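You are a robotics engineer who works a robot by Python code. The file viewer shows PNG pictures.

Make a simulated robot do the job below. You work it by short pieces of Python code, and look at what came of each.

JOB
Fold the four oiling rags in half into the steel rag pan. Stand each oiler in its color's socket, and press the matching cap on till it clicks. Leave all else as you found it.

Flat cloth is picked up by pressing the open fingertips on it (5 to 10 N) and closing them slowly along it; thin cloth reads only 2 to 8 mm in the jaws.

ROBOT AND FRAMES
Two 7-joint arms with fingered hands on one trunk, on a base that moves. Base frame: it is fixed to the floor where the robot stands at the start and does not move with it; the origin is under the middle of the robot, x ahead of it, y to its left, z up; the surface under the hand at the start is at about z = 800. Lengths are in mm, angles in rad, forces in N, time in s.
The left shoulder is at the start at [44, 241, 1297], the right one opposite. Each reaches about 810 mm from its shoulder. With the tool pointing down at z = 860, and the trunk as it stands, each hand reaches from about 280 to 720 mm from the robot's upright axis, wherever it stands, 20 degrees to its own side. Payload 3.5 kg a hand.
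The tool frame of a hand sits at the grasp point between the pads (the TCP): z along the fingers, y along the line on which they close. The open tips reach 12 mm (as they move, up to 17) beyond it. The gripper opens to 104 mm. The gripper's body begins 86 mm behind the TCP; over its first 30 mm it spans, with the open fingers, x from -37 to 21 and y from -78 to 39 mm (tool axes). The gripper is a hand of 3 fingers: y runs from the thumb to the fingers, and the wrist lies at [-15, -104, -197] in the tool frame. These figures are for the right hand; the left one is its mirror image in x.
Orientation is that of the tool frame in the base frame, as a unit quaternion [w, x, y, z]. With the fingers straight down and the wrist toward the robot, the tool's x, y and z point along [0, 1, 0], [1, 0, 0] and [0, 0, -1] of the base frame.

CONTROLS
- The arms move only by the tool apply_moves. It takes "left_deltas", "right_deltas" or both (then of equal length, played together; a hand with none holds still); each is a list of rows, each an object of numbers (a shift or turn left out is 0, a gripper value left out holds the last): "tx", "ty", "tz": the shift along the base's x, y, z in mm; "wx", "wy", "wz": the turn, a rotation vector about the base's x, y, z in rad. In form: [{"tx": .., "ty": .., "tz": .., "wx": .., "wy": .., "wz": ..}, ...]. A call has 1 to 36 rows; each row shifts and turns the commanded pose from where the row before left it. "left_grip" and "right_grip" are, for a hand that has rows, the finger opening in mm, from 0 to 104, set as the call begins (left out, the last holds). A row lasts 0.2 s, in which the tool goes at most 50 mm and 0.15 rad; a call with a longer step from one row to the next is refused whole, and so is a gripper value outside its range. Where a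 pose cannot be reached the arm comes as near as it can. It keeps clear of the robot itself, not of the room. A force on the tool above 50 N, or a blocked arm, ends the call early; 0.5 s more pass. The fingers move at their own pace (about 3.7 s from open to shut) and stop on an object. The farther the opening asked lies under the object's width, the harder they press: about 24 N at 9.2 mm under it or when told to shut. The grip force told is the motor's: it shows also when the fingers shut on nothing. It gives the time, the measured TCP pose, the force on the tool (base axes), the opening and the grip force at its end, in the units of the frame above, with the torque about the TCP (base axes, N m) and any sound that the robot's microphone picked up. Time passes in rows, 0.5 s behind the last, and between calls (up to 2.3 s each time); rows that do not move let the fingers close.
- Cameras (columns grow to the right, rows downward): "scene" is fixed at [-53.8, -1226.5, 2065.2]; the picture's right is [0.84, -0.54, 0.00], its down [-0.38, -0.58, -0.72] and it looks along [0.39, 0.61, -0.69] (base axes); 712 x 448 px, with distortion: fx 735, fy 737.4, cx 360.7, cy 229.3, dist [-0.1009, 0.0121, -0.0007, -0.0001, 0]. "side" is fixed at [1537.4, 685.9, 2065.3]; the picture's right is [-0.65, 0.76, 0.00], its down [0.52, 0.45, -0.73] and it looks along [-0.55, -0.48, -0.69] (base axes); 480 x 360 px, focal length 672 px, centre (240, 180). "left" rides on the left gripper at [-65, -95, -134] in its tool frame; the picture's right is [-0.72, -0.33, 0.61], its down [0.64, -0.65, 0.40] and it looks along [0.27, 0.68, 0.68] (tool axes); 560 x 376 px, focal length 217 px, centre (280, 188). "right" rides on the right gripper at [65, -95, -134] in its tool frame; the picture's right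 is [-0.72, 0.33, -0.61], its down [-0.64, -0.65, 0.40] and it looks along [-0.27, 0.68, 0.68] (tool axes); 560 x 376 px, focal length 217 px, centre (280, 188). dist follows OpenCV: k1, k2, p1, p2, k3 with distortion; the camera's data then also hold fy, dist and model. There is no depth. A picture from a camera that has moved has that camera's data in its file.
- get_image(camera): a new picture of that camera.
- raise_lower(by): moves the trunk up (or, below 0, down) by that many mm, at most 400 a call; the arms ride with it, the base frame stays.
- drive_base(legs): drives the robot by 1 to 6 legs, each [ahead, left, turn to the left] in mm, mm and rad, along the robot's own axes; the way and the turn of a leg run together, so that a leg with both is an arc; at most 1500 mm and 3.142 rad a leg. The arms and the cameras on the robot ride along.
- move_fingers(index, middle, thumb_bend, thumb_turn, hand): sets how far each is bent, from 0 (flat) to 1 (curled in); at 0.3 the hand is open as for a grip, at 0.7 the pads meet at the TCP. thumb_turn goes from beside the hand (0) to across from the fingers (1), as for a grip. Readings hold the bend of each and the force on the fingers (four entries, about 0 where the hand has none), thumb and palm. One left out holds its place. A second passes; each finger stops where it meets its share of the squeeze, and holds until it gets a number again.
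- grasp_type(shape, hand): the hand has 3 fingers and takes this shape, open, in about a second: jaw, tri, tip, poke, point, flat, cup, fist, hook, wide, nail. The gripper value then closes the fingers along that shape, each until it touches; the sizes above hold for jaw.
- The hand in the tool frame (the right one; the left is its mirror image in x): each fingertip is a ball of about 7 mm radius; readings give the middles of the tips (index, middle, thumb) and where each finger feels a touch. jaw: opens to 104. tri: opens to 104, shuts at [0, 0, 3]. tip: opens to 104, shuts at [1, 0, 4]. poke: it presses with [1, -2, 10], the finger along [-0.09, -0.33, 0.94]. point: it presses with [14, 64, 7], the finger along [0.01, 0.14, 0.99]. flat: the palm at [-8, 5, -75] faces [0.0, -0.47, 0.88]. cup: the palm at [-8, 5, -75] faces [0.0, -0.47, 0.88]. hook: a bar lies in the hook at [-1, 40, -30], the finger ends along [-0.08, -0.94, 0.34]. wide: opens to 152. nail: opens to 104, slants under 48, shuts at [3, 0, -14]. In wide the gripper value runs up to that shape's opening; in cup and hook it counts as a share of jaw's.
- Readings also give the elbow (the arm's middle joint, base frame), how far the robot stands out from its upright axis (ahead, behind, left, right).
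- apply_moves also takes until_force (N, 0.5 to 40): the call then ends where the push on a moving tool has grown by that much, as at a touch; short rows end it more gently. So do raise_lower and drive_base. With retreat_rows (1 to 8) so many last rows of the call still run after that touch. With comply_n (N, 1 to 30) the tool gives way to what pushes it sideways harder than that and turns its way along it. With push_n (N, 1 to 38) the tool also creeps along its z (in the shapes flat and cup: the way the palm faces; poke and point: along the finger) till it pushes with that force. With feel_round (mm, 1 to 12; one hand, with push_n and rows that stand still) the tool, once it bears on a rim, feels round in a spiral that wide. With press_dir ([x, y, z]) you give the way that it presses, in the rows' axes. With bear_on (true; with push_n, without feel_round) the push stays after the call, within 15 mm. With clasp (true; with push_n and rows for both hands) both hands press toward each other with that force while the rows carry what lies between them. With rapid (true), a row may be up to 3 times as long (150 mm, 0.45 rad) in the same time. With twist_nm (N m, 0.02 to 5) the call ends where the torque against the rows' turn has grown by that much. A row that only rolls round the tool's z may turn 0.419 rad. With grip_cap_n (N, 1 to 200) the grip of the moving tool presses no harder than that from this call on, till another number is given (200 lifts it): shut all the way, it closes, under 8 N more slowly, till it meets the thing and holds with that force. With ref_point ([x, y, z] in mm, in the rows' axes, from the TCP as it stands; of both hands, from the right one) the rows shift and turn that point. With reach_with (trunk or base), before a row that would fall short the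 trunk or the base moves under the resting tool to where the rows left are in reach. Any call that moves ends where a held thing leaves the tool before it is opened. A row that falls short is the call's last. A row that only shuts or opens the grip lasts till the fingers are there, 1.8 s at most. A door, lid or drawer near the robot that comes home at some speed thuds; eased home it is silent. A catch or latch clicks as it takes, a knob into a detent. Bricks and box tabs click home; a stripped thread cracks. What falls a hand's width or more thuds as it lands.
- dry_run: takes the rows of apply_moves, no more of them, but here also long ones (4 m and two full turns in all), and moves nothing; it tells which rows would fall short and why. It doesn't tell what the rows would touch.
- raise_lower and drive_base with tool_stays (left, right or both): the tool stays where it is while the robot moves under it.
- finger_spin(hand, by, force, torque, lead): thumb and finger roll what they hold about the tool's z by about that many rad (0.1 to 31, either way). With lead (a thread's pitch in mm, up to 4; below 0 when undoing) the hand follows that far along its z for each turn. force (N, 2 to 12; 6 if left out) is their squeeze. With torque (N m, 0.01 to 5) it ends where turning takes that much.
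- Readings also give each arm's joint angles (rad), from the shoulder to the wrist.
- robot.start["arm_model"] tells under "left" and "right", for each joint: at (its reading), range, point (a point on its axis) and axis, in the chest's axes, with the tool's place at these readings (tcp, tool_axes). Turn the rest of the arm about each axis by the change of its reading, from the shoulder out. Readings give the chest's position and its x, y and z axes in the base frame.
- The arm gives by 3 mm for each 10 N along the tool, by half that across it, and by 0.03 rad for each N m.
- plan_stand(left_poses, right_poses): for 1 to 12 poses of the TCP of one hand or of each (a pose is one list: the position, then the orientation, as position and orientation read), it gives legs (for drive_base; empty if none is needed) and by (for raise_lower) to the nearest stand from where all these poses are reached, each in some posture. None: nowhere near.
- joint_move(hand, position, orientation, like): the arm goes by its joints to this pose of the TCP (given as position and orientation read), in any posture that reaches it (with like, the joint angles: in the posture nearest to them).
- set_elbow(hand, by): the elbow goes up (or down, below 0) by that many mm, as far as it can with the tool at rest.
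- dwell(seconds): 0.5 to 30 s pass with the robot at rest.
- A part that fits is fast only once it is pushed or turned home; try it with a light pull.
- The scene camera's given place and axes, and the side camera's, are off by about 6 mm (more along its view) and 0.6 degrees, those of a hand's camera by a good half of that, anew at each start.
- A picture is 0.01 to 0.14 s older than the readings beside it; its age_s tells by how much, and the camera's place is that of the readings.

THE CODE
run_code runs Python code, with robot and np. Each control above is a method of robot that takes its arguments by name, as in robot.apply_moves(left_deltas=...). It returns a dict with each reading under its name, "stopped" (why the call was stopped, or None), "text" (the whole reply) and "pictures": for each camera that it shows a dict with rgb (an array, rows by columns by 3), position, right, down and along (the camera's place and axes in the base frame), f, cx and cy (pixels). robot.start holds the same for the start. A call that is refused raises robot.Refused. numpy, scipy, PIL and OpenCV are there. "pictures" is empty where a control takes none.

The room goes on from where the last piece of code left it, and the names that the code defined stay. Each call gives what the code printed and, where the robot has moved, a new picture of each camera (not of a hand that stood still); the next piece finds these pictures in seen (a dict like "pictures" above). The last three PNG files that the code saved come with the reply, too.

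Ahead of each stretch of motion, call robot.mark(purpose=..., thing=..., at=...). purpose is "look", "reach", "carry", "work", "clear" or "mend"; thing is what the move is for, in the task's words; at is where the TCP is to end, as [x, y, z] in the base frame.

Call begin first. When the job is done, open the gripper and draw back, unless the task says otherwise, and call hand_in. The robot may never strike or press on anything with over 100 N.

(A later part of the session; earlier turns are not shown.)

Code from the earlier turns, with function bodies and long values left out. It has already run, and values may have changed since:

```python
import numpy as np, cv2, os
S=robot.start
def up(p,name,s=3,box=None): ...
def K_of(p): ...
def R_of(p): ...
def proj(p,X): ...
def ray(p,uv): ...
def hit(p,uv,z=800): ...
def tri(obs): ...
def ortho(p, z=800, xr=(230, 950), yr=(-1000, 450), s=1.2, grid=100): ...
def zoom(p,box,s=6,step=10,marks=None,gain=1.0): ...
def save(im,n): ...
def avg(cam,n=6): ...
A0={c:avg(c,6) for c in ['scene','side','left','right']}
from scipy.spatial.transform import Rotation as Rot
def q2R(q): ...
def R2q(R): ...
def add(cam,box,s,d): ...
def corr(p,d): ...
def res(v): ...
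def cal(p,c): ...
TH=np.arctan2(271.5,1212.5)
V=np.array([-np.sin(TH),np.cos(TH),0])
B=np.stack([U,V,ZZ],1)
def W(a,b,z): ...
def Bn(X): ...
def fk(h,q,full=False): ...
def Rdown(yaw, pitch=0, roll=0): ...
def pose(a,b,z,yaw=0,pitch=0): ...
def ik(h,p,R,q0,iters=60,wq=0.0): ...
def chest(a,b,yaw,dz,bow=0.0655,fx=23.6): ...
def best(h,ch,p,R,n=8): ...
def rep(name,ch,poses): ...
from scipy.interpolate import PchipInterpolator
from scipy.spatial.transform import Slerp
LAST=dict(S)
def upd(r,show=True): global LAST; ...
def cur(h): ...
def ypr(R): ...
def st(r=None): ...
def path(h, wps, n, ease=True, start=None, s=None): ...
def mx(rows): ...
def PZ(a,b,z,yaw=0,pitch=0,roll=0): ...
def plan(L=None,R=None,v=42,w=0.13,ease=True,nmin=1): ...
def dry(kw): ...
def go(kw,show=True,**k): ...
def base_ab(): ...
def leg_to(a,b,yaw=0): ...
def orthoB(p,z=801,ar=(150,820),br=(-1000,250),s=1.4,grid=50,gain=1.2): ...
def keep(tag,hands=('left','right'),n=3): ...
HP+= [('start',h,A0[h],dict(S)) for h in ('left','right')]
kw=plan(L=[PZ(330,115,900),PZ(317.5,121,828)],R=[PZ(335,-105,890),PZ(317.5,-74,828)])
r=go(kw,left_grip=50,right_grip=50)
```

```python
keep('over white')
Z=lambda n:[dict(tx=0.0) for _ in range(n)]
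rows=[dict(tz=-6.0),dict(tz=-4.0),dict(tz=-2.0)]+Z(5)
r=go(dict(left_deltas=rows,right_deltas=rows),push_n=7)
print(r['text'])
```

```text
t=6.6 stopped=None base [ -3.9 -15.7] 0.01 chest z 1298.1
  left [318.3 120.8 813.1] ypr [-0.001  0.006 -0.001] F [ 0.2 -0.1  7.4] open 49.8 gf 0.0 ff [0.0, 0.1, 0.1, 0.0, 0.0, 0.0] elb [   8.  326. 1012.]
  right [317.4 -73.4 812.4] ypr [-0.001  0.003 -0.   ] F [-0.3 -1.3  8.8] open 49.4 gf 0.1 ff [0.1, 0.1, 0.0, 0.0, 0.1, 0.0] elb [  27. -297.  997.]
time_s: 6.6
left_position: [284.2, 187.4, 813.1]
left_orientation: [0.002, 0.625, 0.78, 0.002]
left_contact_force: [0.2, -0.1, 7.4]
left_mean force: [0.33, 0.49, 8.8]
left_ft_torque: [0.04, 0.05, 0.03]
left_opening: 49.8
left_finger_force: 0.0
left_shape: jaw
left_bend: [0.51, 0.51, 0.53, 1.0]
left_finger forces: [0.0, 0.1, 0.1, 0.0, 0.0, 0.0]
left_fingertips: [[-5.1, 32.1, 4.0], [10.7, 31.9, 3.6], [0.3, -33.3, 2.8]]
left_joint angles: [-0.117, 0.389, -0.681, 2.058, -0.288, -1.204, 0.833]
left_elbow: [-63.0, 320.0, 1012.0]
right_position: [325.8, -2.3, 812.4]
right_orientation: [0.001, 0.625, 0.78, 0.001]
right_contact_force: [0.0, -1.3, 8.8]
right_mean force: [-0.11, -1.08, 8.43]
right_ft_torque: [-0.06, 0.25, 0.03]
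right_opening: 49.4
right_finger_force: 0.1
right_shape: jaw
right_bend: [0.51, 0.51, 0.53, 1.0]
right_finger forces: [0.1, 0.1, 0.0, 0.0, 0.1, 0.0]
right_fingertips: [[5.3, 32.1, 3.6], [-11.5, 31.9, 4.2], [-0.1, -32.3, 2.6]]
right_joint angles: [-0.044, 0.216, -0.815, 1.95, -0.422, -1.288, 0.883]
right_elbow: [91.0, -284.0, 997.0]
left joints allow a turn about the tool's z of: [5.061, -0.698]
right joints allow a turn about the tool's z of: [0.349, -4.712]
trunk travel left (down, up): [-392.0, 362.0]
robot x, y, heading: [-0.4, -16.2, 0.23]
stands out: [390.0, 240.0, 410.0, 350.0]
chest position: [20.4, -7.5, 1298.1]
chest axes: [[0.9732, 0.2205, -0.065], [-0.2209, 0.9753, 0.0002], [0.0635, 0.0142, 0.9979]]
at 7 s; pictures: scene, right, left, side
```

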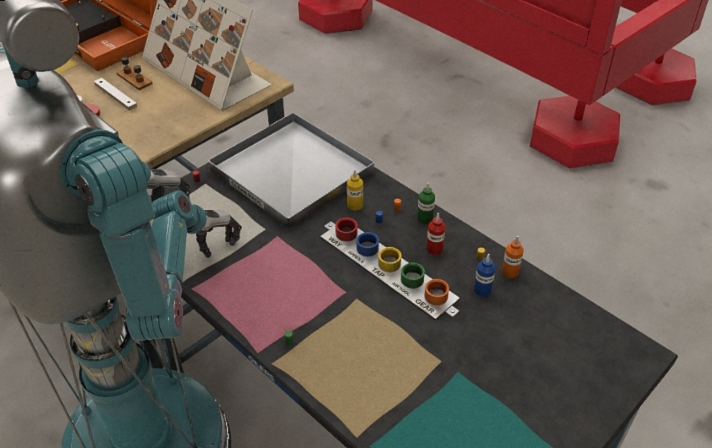

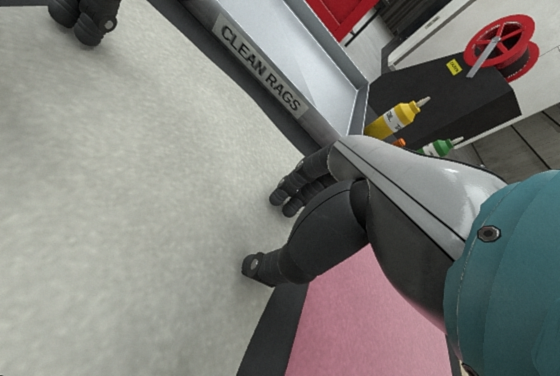

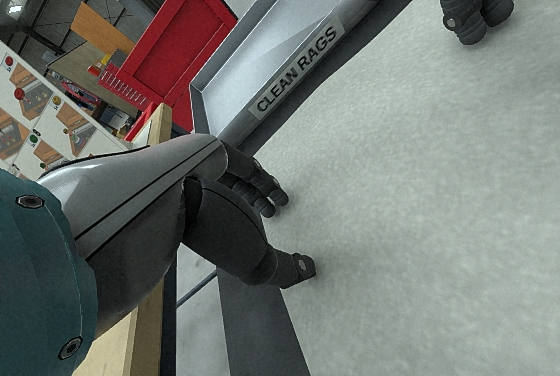

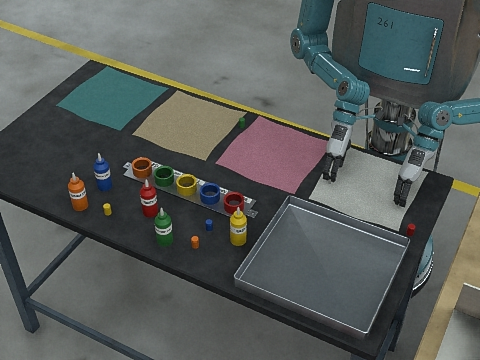

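```python
robot.mark(purpose='work',thing='white oiling rag',at=list(W(317.5,121,812)))
w=V*0.007
r=go(dict(left_deltas=Z(11),right_deltas=[dict(wx=float(w[0]),wy=float(w[1]))]+Z(10)),push_n=7,left_grip=0,right_grip=0)
for h in ('left','right'): print(r[h+'_fingertips'],r[h+'_ft_torque'])
p=avg('side',3); save(zoom(p,(280,110,460,260),7,gain=1.2),'a.png')
```

```text
t=9.4 stopped=stopped in row 11 (left hand): the held thing left the tool; the commanded pose is now the measured one base [ -3.9 -15.7] 0.01 chest z 1298.1
  left [317.4 121.1 812.8] ypr [-0.001  0.006 -0.001] F [-0.1  0.5  5.5] open 9.1 gf 0.1 ff [0.0, 0.0, 0.0, 0.1, 0.1, 0.0] elb [   8.  327. 1012.]
  right [318.6 -71.4 812.4] ypr [ 0.001 -0.001  0.007] F [1.7 0.4 5.2] open 6.1 gf 23.7 ff [0.0, 0.0, 0.0, 0.1, 0.0, 0.0] elb [  27. -296.  997.]
  ! stopped in row 11 (left hand): the held thing left the tool; the commanded pose is now the measured one
[[-5.9, 10.5, 2.5], [10.3, 17.8, 4.5], [0.4, -7.9, 2.6]] [0.01, -0.05, -0.01]
[[5.2, 3.2, 4.1], [-11.5, 7.0, 0.9], [0.2, -8.7, 1.8]] [0.02, 0.02, 0.0]
at 10 s; pictures: scene, right, left, side, a.png
```

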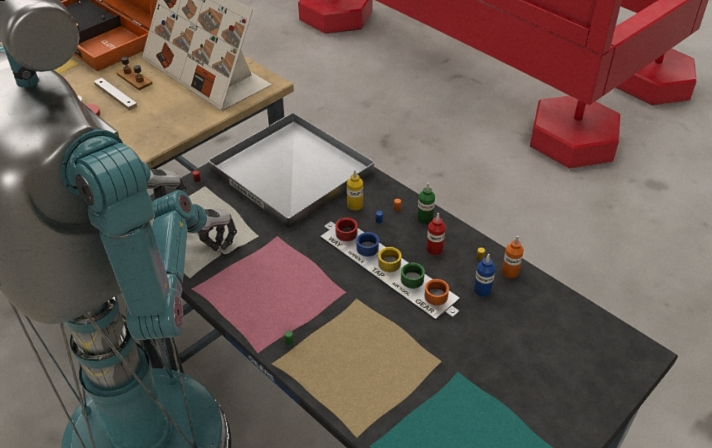

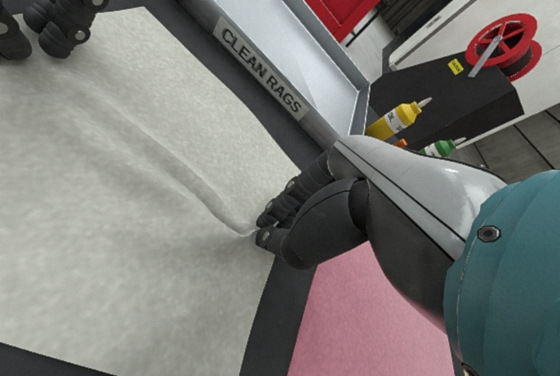

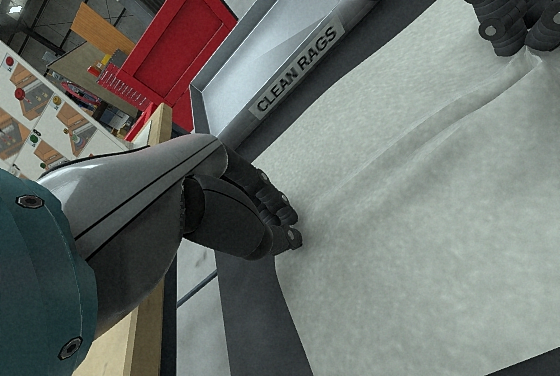

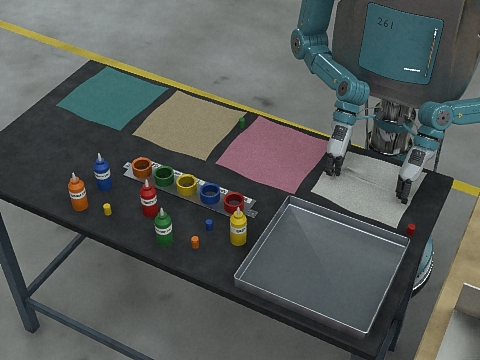

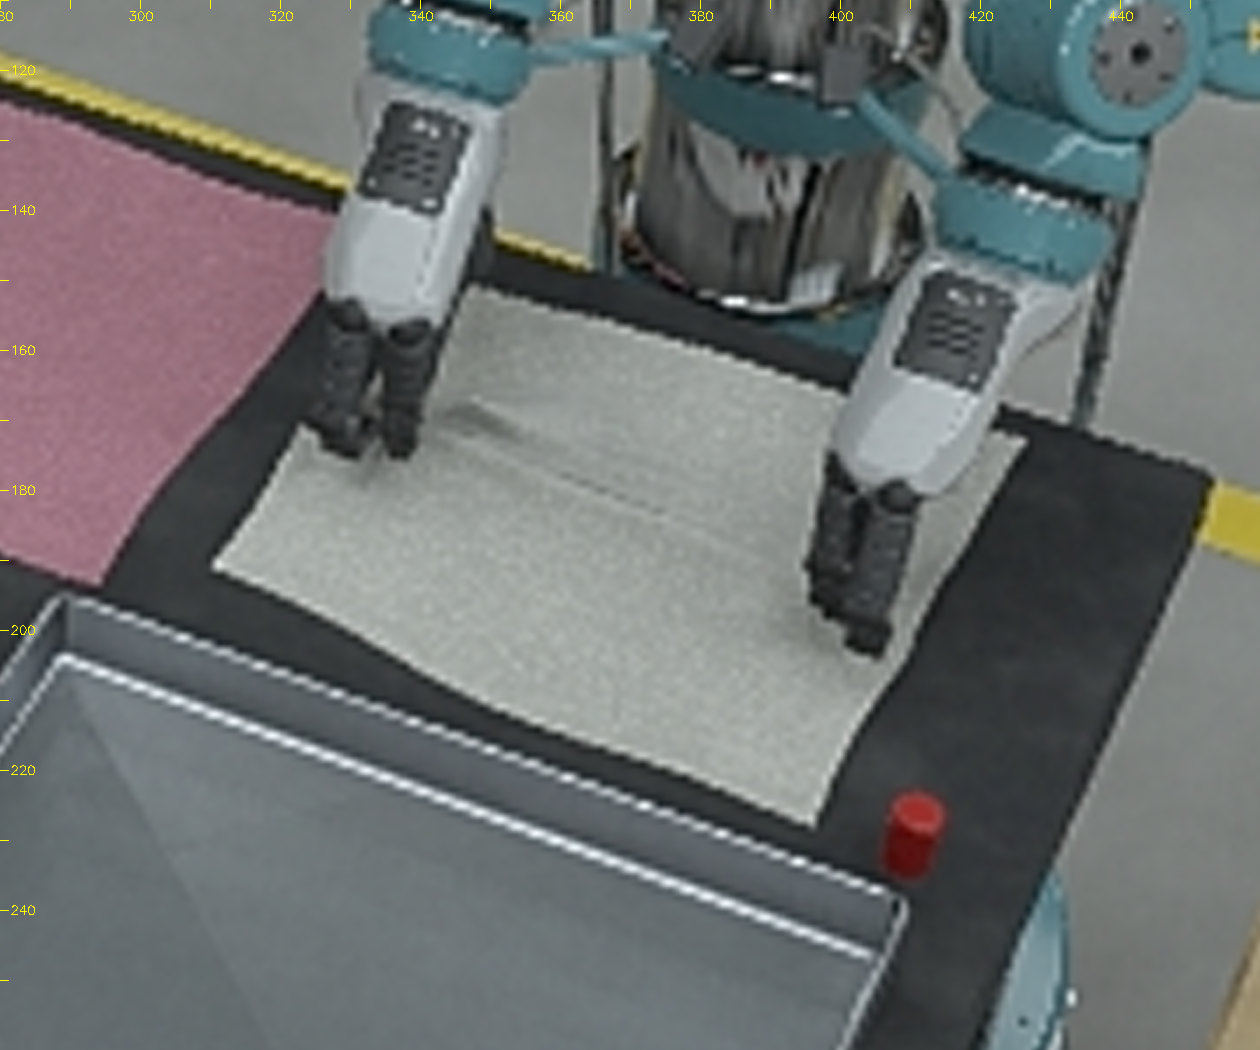

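```python
pl=avg('left',3);pr=avg('right',3);ps=avg('side',4)
save(zoom(pl,(200,0,560,376),4,gain=1.2),'a.png')
save(zoom(pr,(0,0,340,376),4,gain=1.2),'b.png')
save(np.hstack([orthoB(cal(ps,'side'),ar=(150,500),br=(-150,220),s=2.4),orthoB(cal(pl,'left'),ar=(150,500),br=(-150,220),s=2.4)]),'c.png')
```

```text
at 10 s; pictures: a.png, b.png, c.png
```

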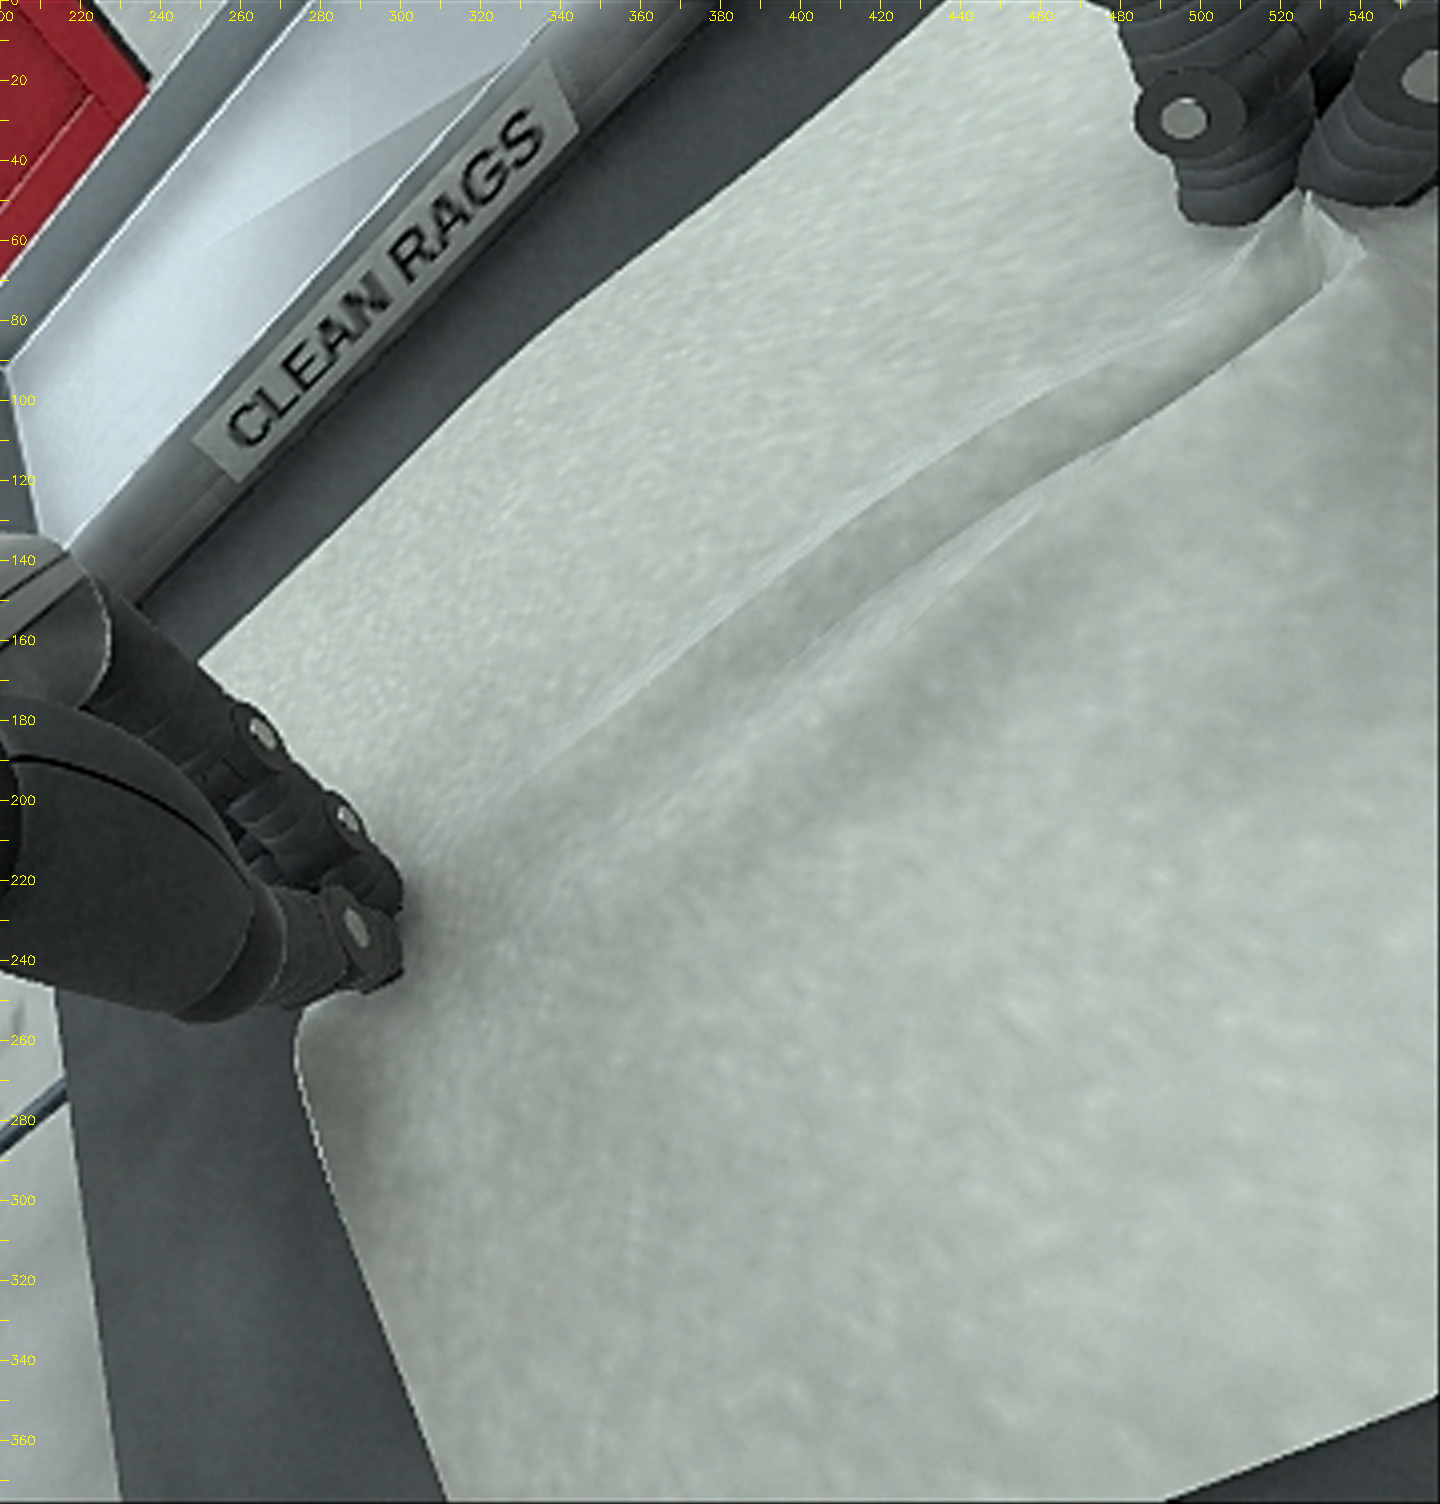

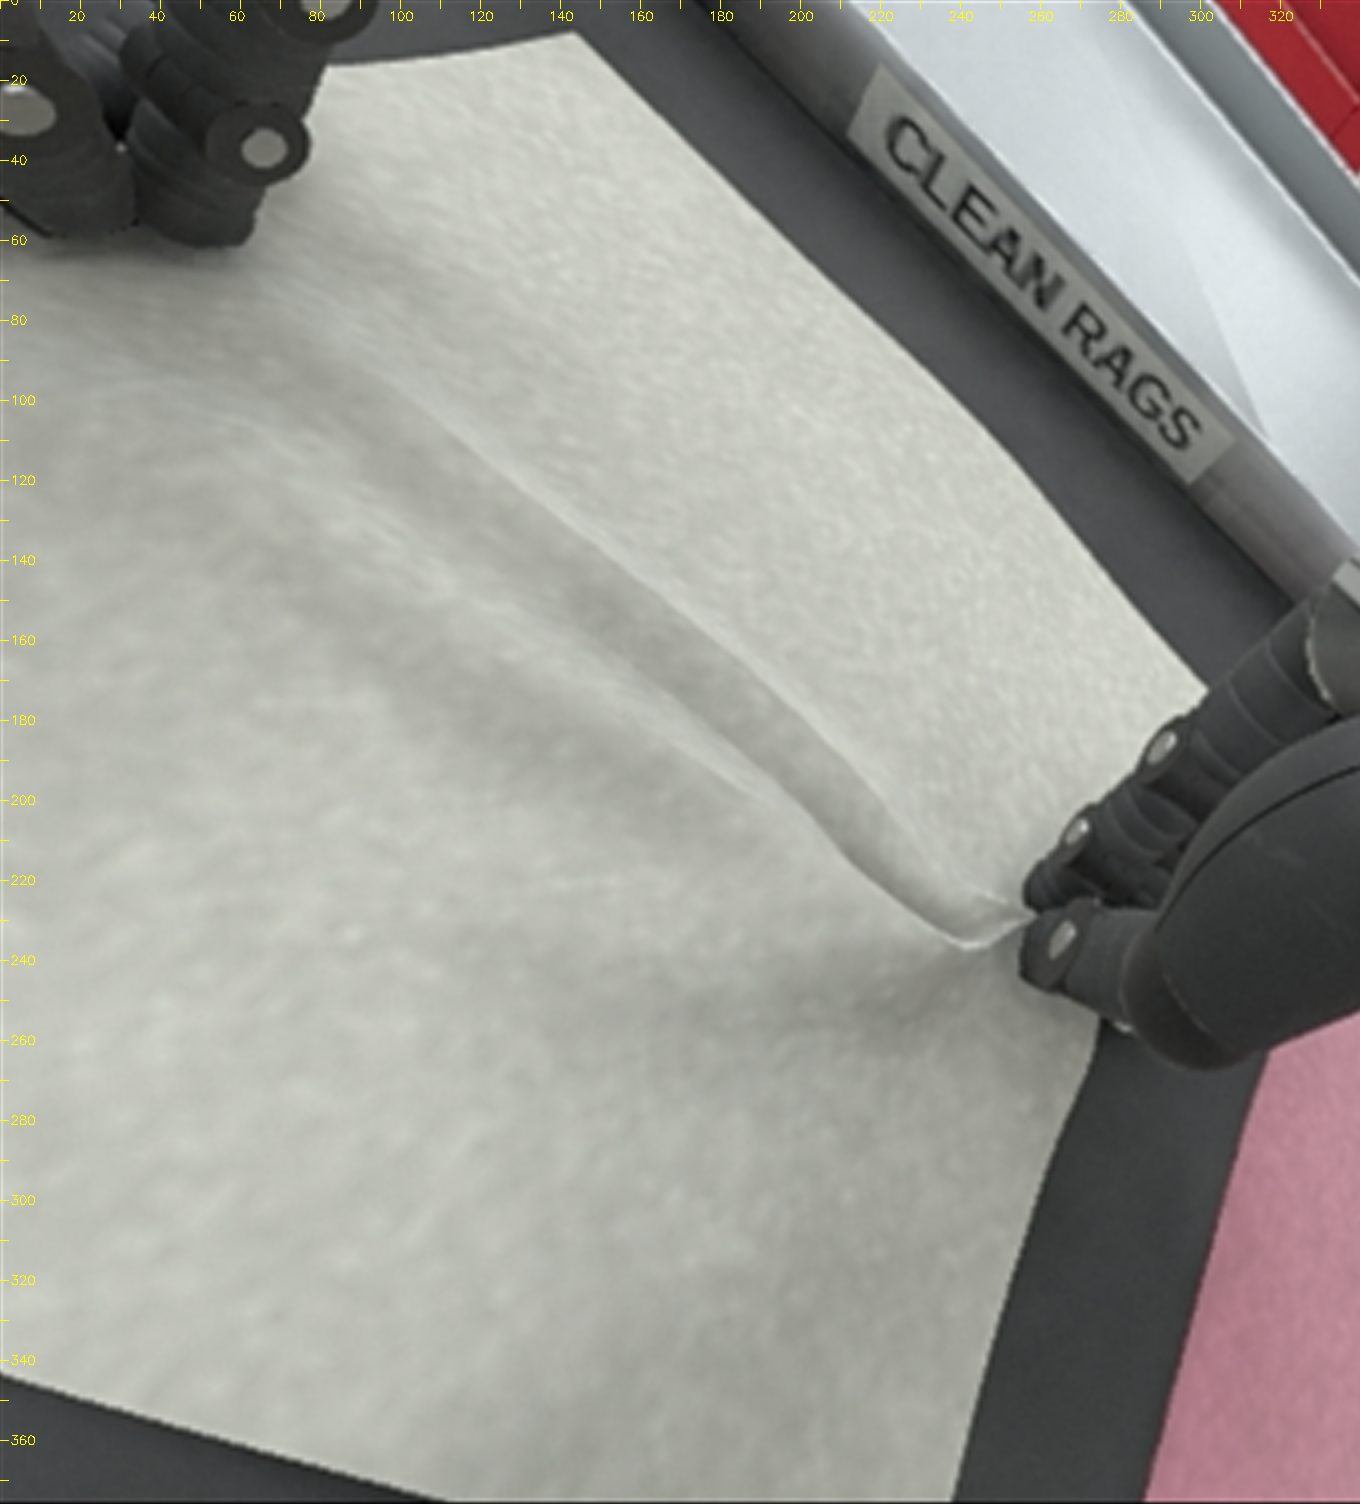

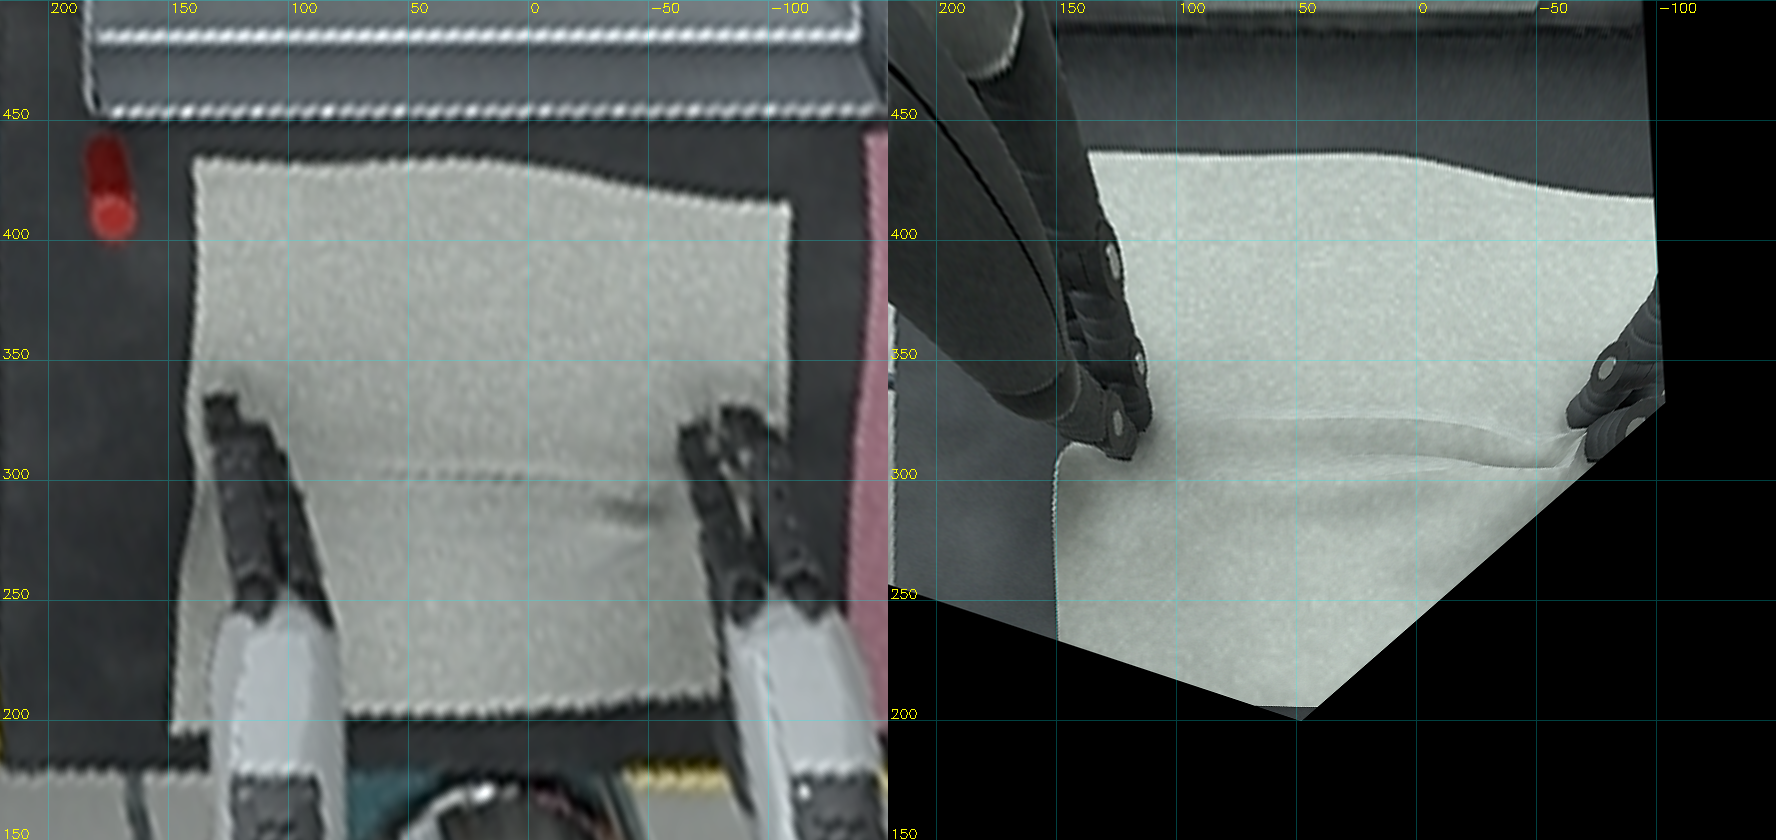

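```python
robot.mark(purpose='mend',thing='white oiling rag',at=list(W(316,116,812)))
r=go(dict(left_deltas=[dict(tz=9.0),dict(tz=3.0)]),show=False)
rows=path('left',[PZ(316,116,821,0,0.008)],7)
r=go(dict(left_deltas=rows),left_grip=58)
print(r['left_fingertips'],r['left_ft_torque'])
rows=[dict(tz=-4.0),dict(tz=-2.0)]+Z(5)
r=go(dict(left_deltas=rows),push_n=8)
print(r['left_fingertips'],Bn(r['left_ft_torque']))
```

```text
t=13.3 stopped=None base [ -3.9 -15.7] 0.01 chest z 1298.0
  left [316.1 115.5 821.3] ypr [-0.001  0.007  0.001] F [-0.1  0.3  0. ] open 58.1 gf 0.1 ff [0.1, 0.0, 0.0, 0.1, 0.0, 0.1] elb [   7.  322. 1010.]
  right [319.2 -71.5 813.2] ypr [ 0.002 -0.001  0.007] F [ 1.7 -0.1  5.7] open 0.2 gf 24.0 ff [0.1, 0.1, 0.0, 0.0, 0.0, 0.0] elb [  27. -296.  997.]
[[-6.0, 36.2, 3.9], [10.7, 35.8, 4.7], [0.8, -38.3, 3.9]] [-0.04, -0.03, -0.04]
t=14.9 stopped=None base [ -3.9 -15.7] 0.01 chest z 1298.1
  left [316.9 116.  812.8] ypr [0.001 0.01  0.   ] F [-1.8  1.   7.4] open 58.4 gf 0.1 ff [0.0, 0.0, 0.0, 0.0, 0.0, 0.0] elb [   5.  322. 1010.]
  right [319.  -71.5 813.2] ypr [0.002 0.002 0.007] F [ 1.8 -0.3  5.8] open 0.2 gf 24.0 ff [0.1, 0.0, 0.0, 0.0, 0.0, 0.1] elb [  27. -296.  997.]
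[[-6.0, 36.2, 3.9], [10.7, 35.8, 4.7], [0.8, -38.3, 3.9]] [ 0.05417999 -0.03262711  0.03      ]
at 15 s; pictures: scene, right, left, side
```

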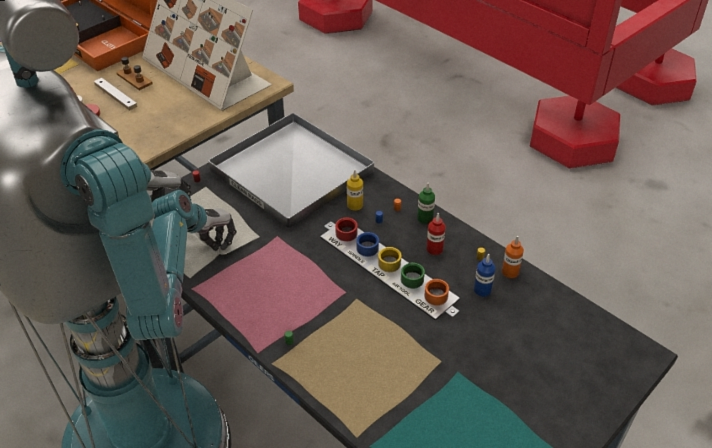

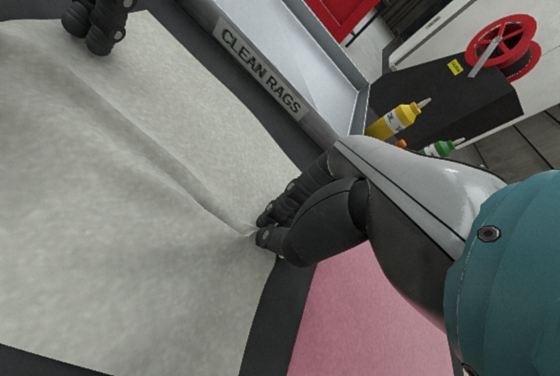

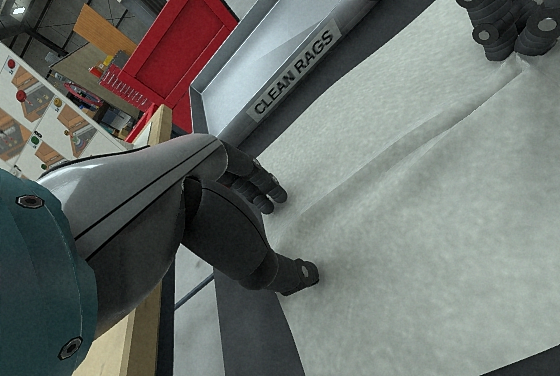

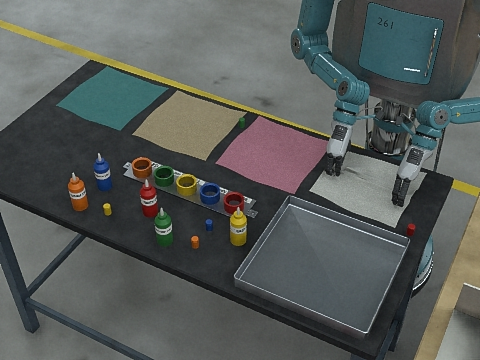

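```python
r=go(dict(left_deltas=Z(12)),push_n=8,left_grip=0)
for h in ('left','right'): print(r[h+'_fingertips'],r[h+'_ft_torque'],r[h+'_bend'])
pl=avg('left',3);pr=avg('right',3);ps=avg('side',4)
save(zoom(pl,(200,0,560,300),4,gain=1.3),'a.png')
save(zoom(pr,(0,0,340,300),4,gain=1.3),'b.png')
save(np.hstack([orthoB(cal(ps,'side'),ar=(150,500),br=(-150,220),s=2.4),zoom(ps,(300,130,440,235),8,gain=1.2)]),'c.png')
```

```text
t=18.9 stopped=None base [ -3.8 -15.7] 0.01 chest z 1298.1
  left [317.2 113.  812.8] ypr [-0.     0.013 -0.007] F [ 0.6 -3.3  8.2] open 0.8 gf 24.3 ff [0.1, 0.0, 0.0, 0.1, 0.0, 0.0] elb [   6.  320. 1010.]
  right [319.2 -71.6 813.2] ypr [0.002 0.001 0.008] F [1.  0.9 5.4] open 0.1 gf 23.9 ff [0.0, 0.1, 0.1, 0.1, 0.0, 0.0] elb [  27. -296.  997.]
[[-5.9, 3.6, 3.2], [11.2, 5.9, 2.5], [1.6, -8.1, 0.9]] [-0.09, -0.05, -0.02] [0.7, 0.71, 0.67, 1.0]
[[6.0, 3.7, 3.8], [-10.6, 5.3, 2.2], [1.5, -8.9, 1.7]] [0.02, -0.1, -0.01] [0.7, 0.71, 0.67, 1.0]
at 19 s; pictures: scene, left, side, a.png, b.png
```

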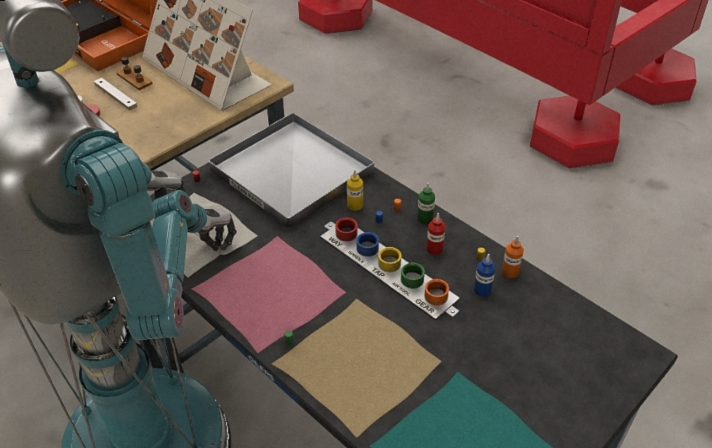

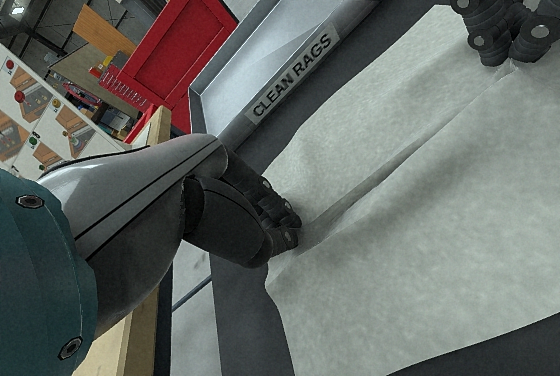

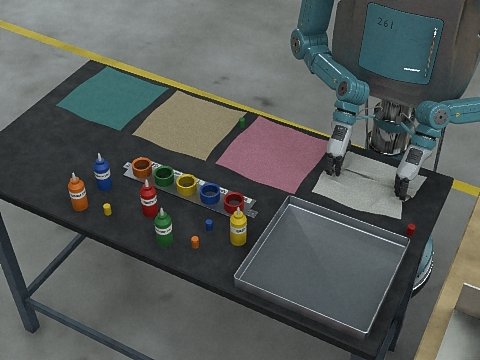

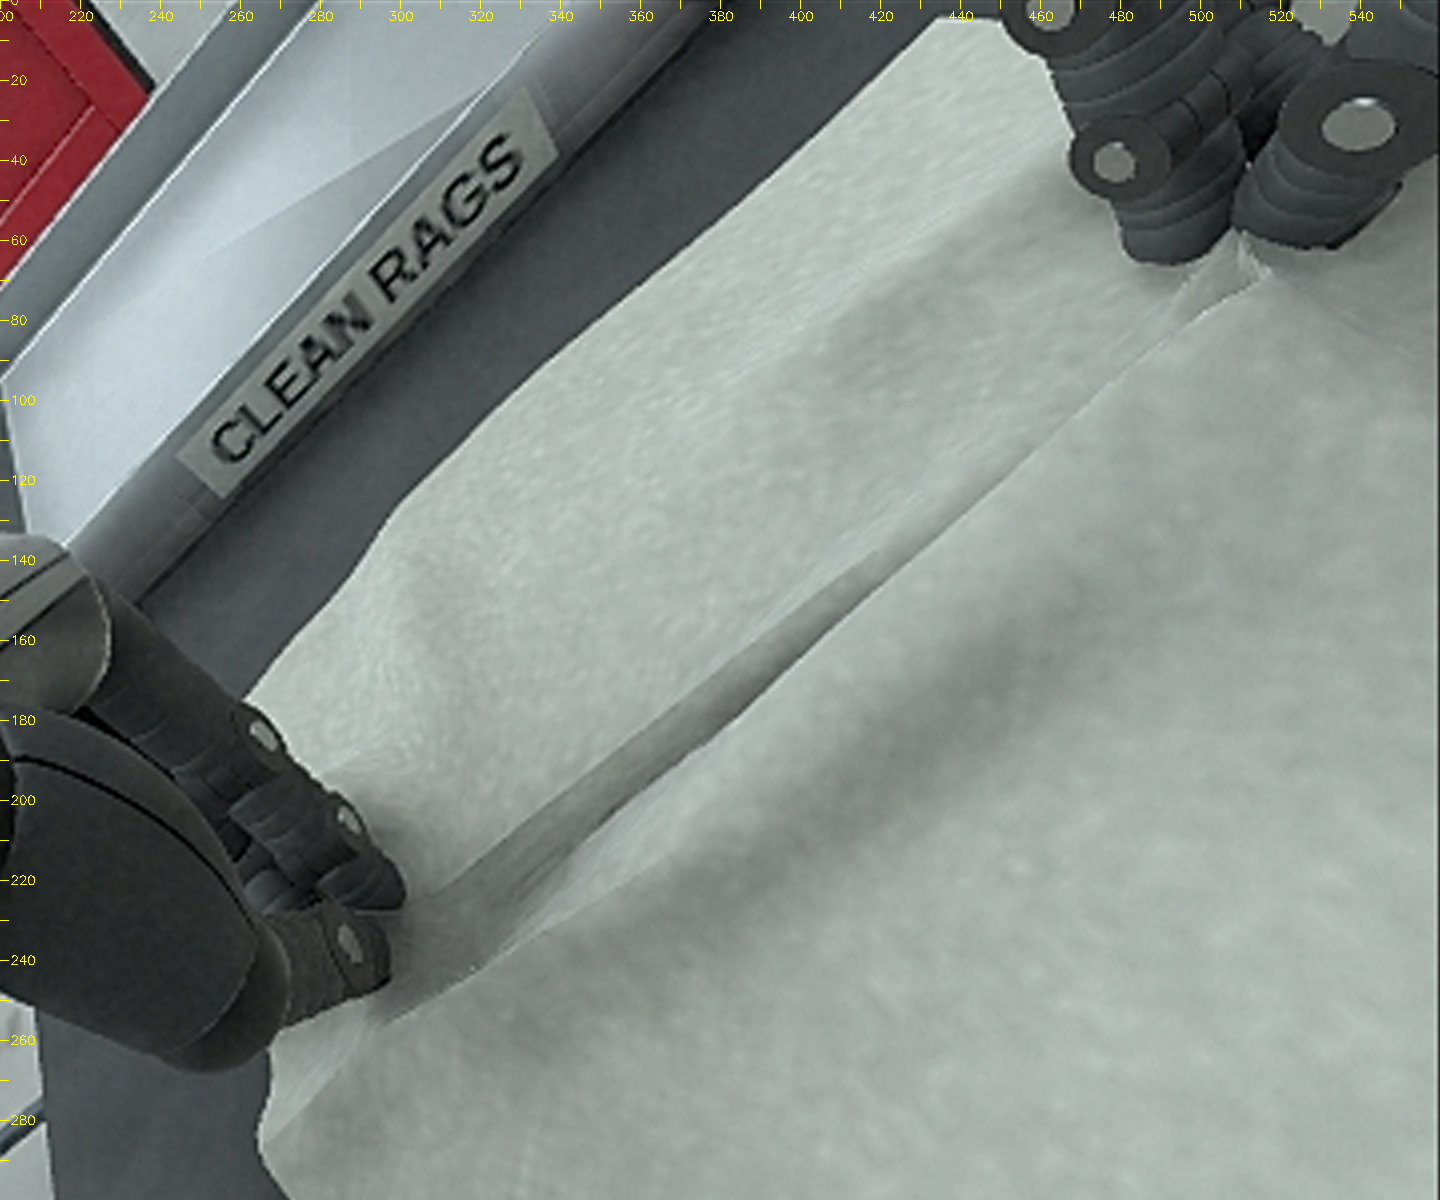

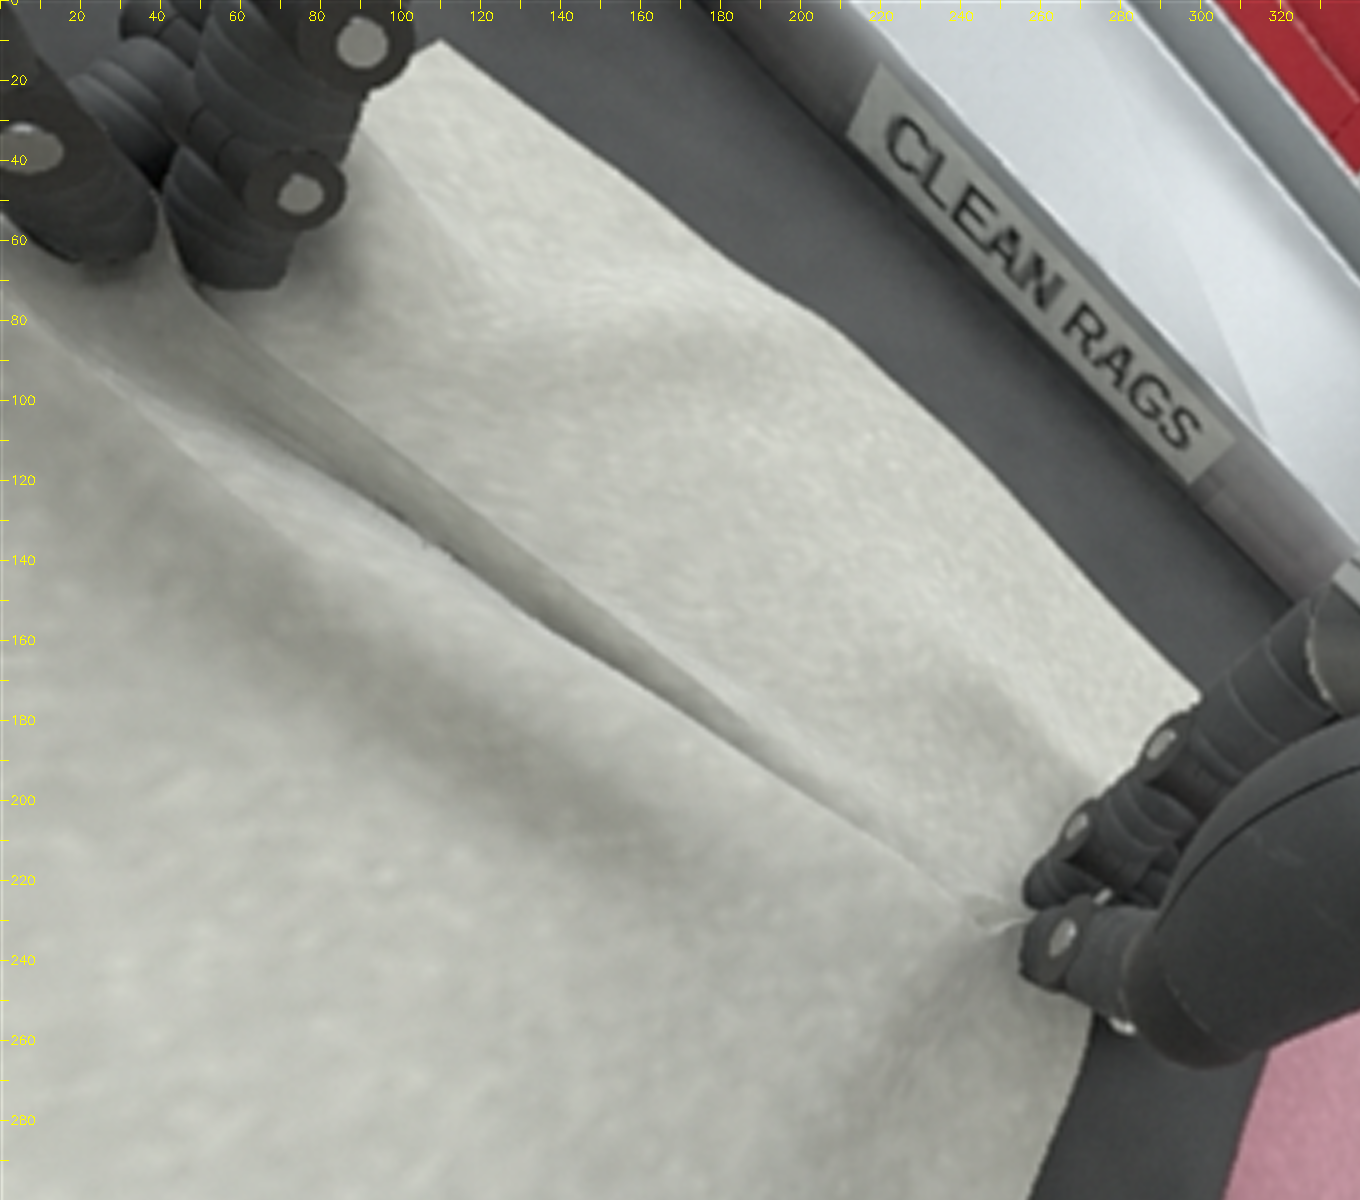

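View /workdir/runs/start0/c.png

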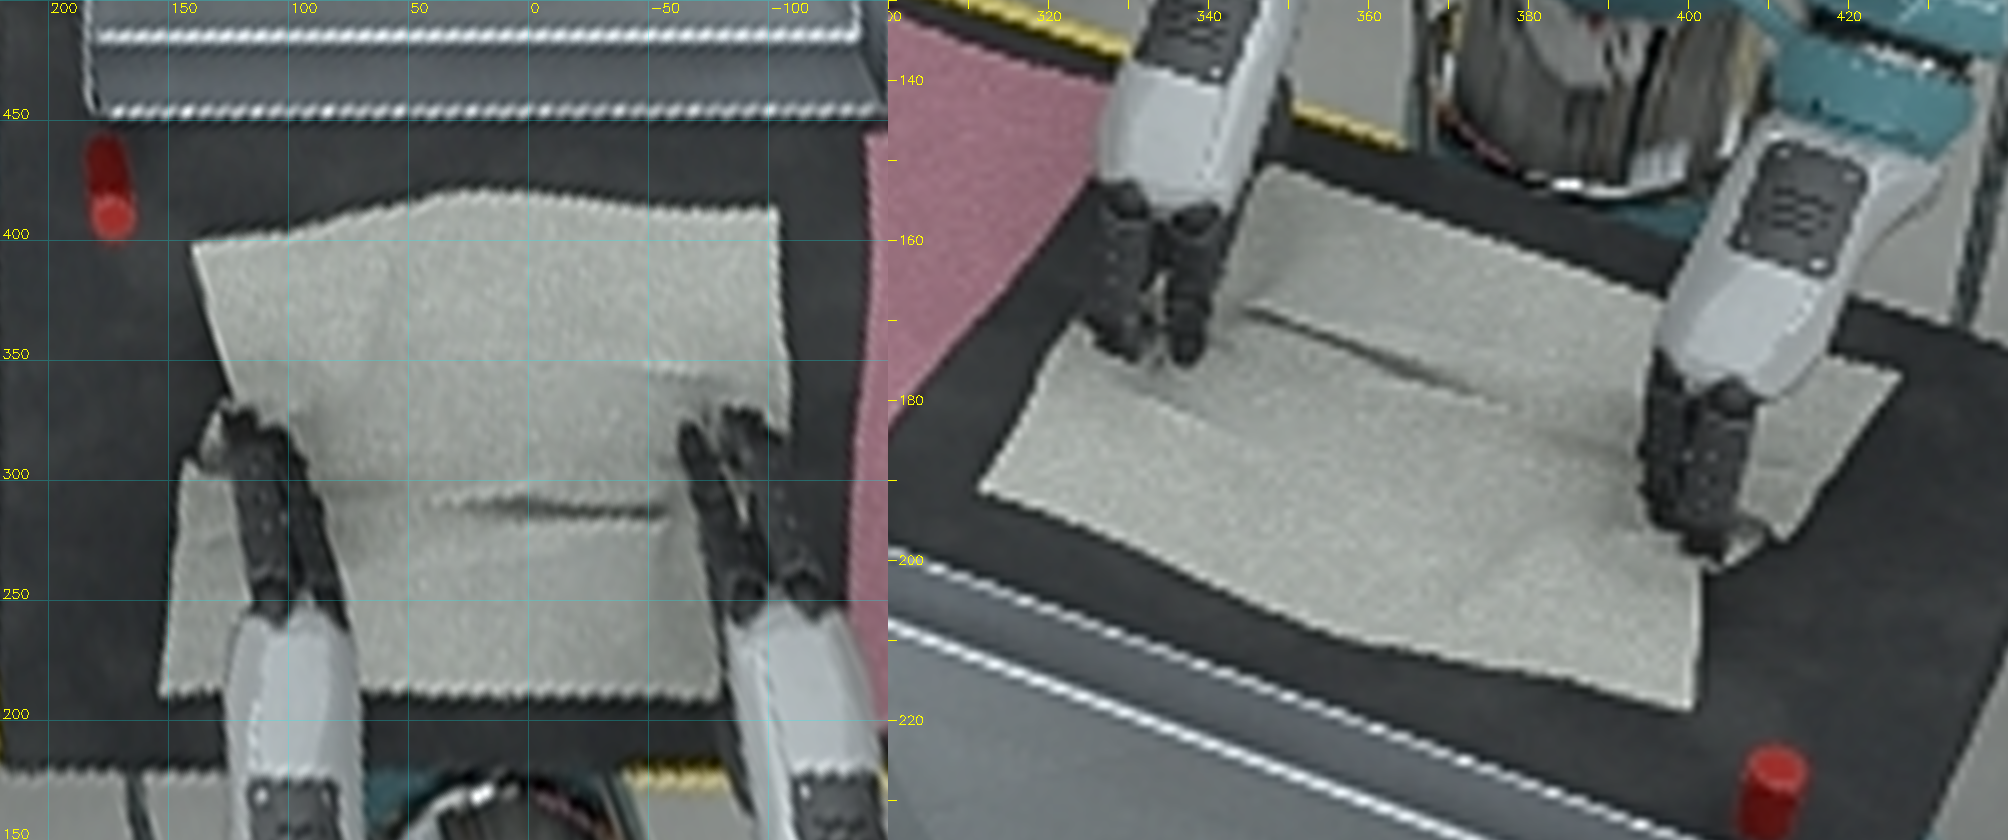

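```python
robot.mark(purpose='carry',thing='white oiling rag',at=list(W(330,115,880)))
kw=plan(L=[PZ(320,116,875,0,0.05)],R=[PZ(320,-73,875,0,0.05)],v=12)
r=go(kw)
ps=avg('side',4)
save(zoom(ps,(290,100,450,240),8,gain=1.2),'a.png')
```

```text
t=21.0 stopped=None base [ -3.9 -15.7] 0.01 chest z 1298.0
  left [319.2 118.1 871.6] ypr [-0.001  0.045  0.008] F [ 0.5 -3.1 -0.2] open 0.0 gf 23.7 ff [0.0, 0.0, 0.0, 0.0, 0.0, 0.0] elb [   9.  322. 1010.]
  right [318.8 -73.  872.1] ypr [-0.001  0.047 -0.001] F [-0.   2.6 -1.2] open 0.0 gf 23.9 ff [0.0, 0.1, 0.0, 0.0, 0.0, 0.0] elb [  26. -292.  997.]
at 21 s; pictures: scene, right, left, side, a.png
```

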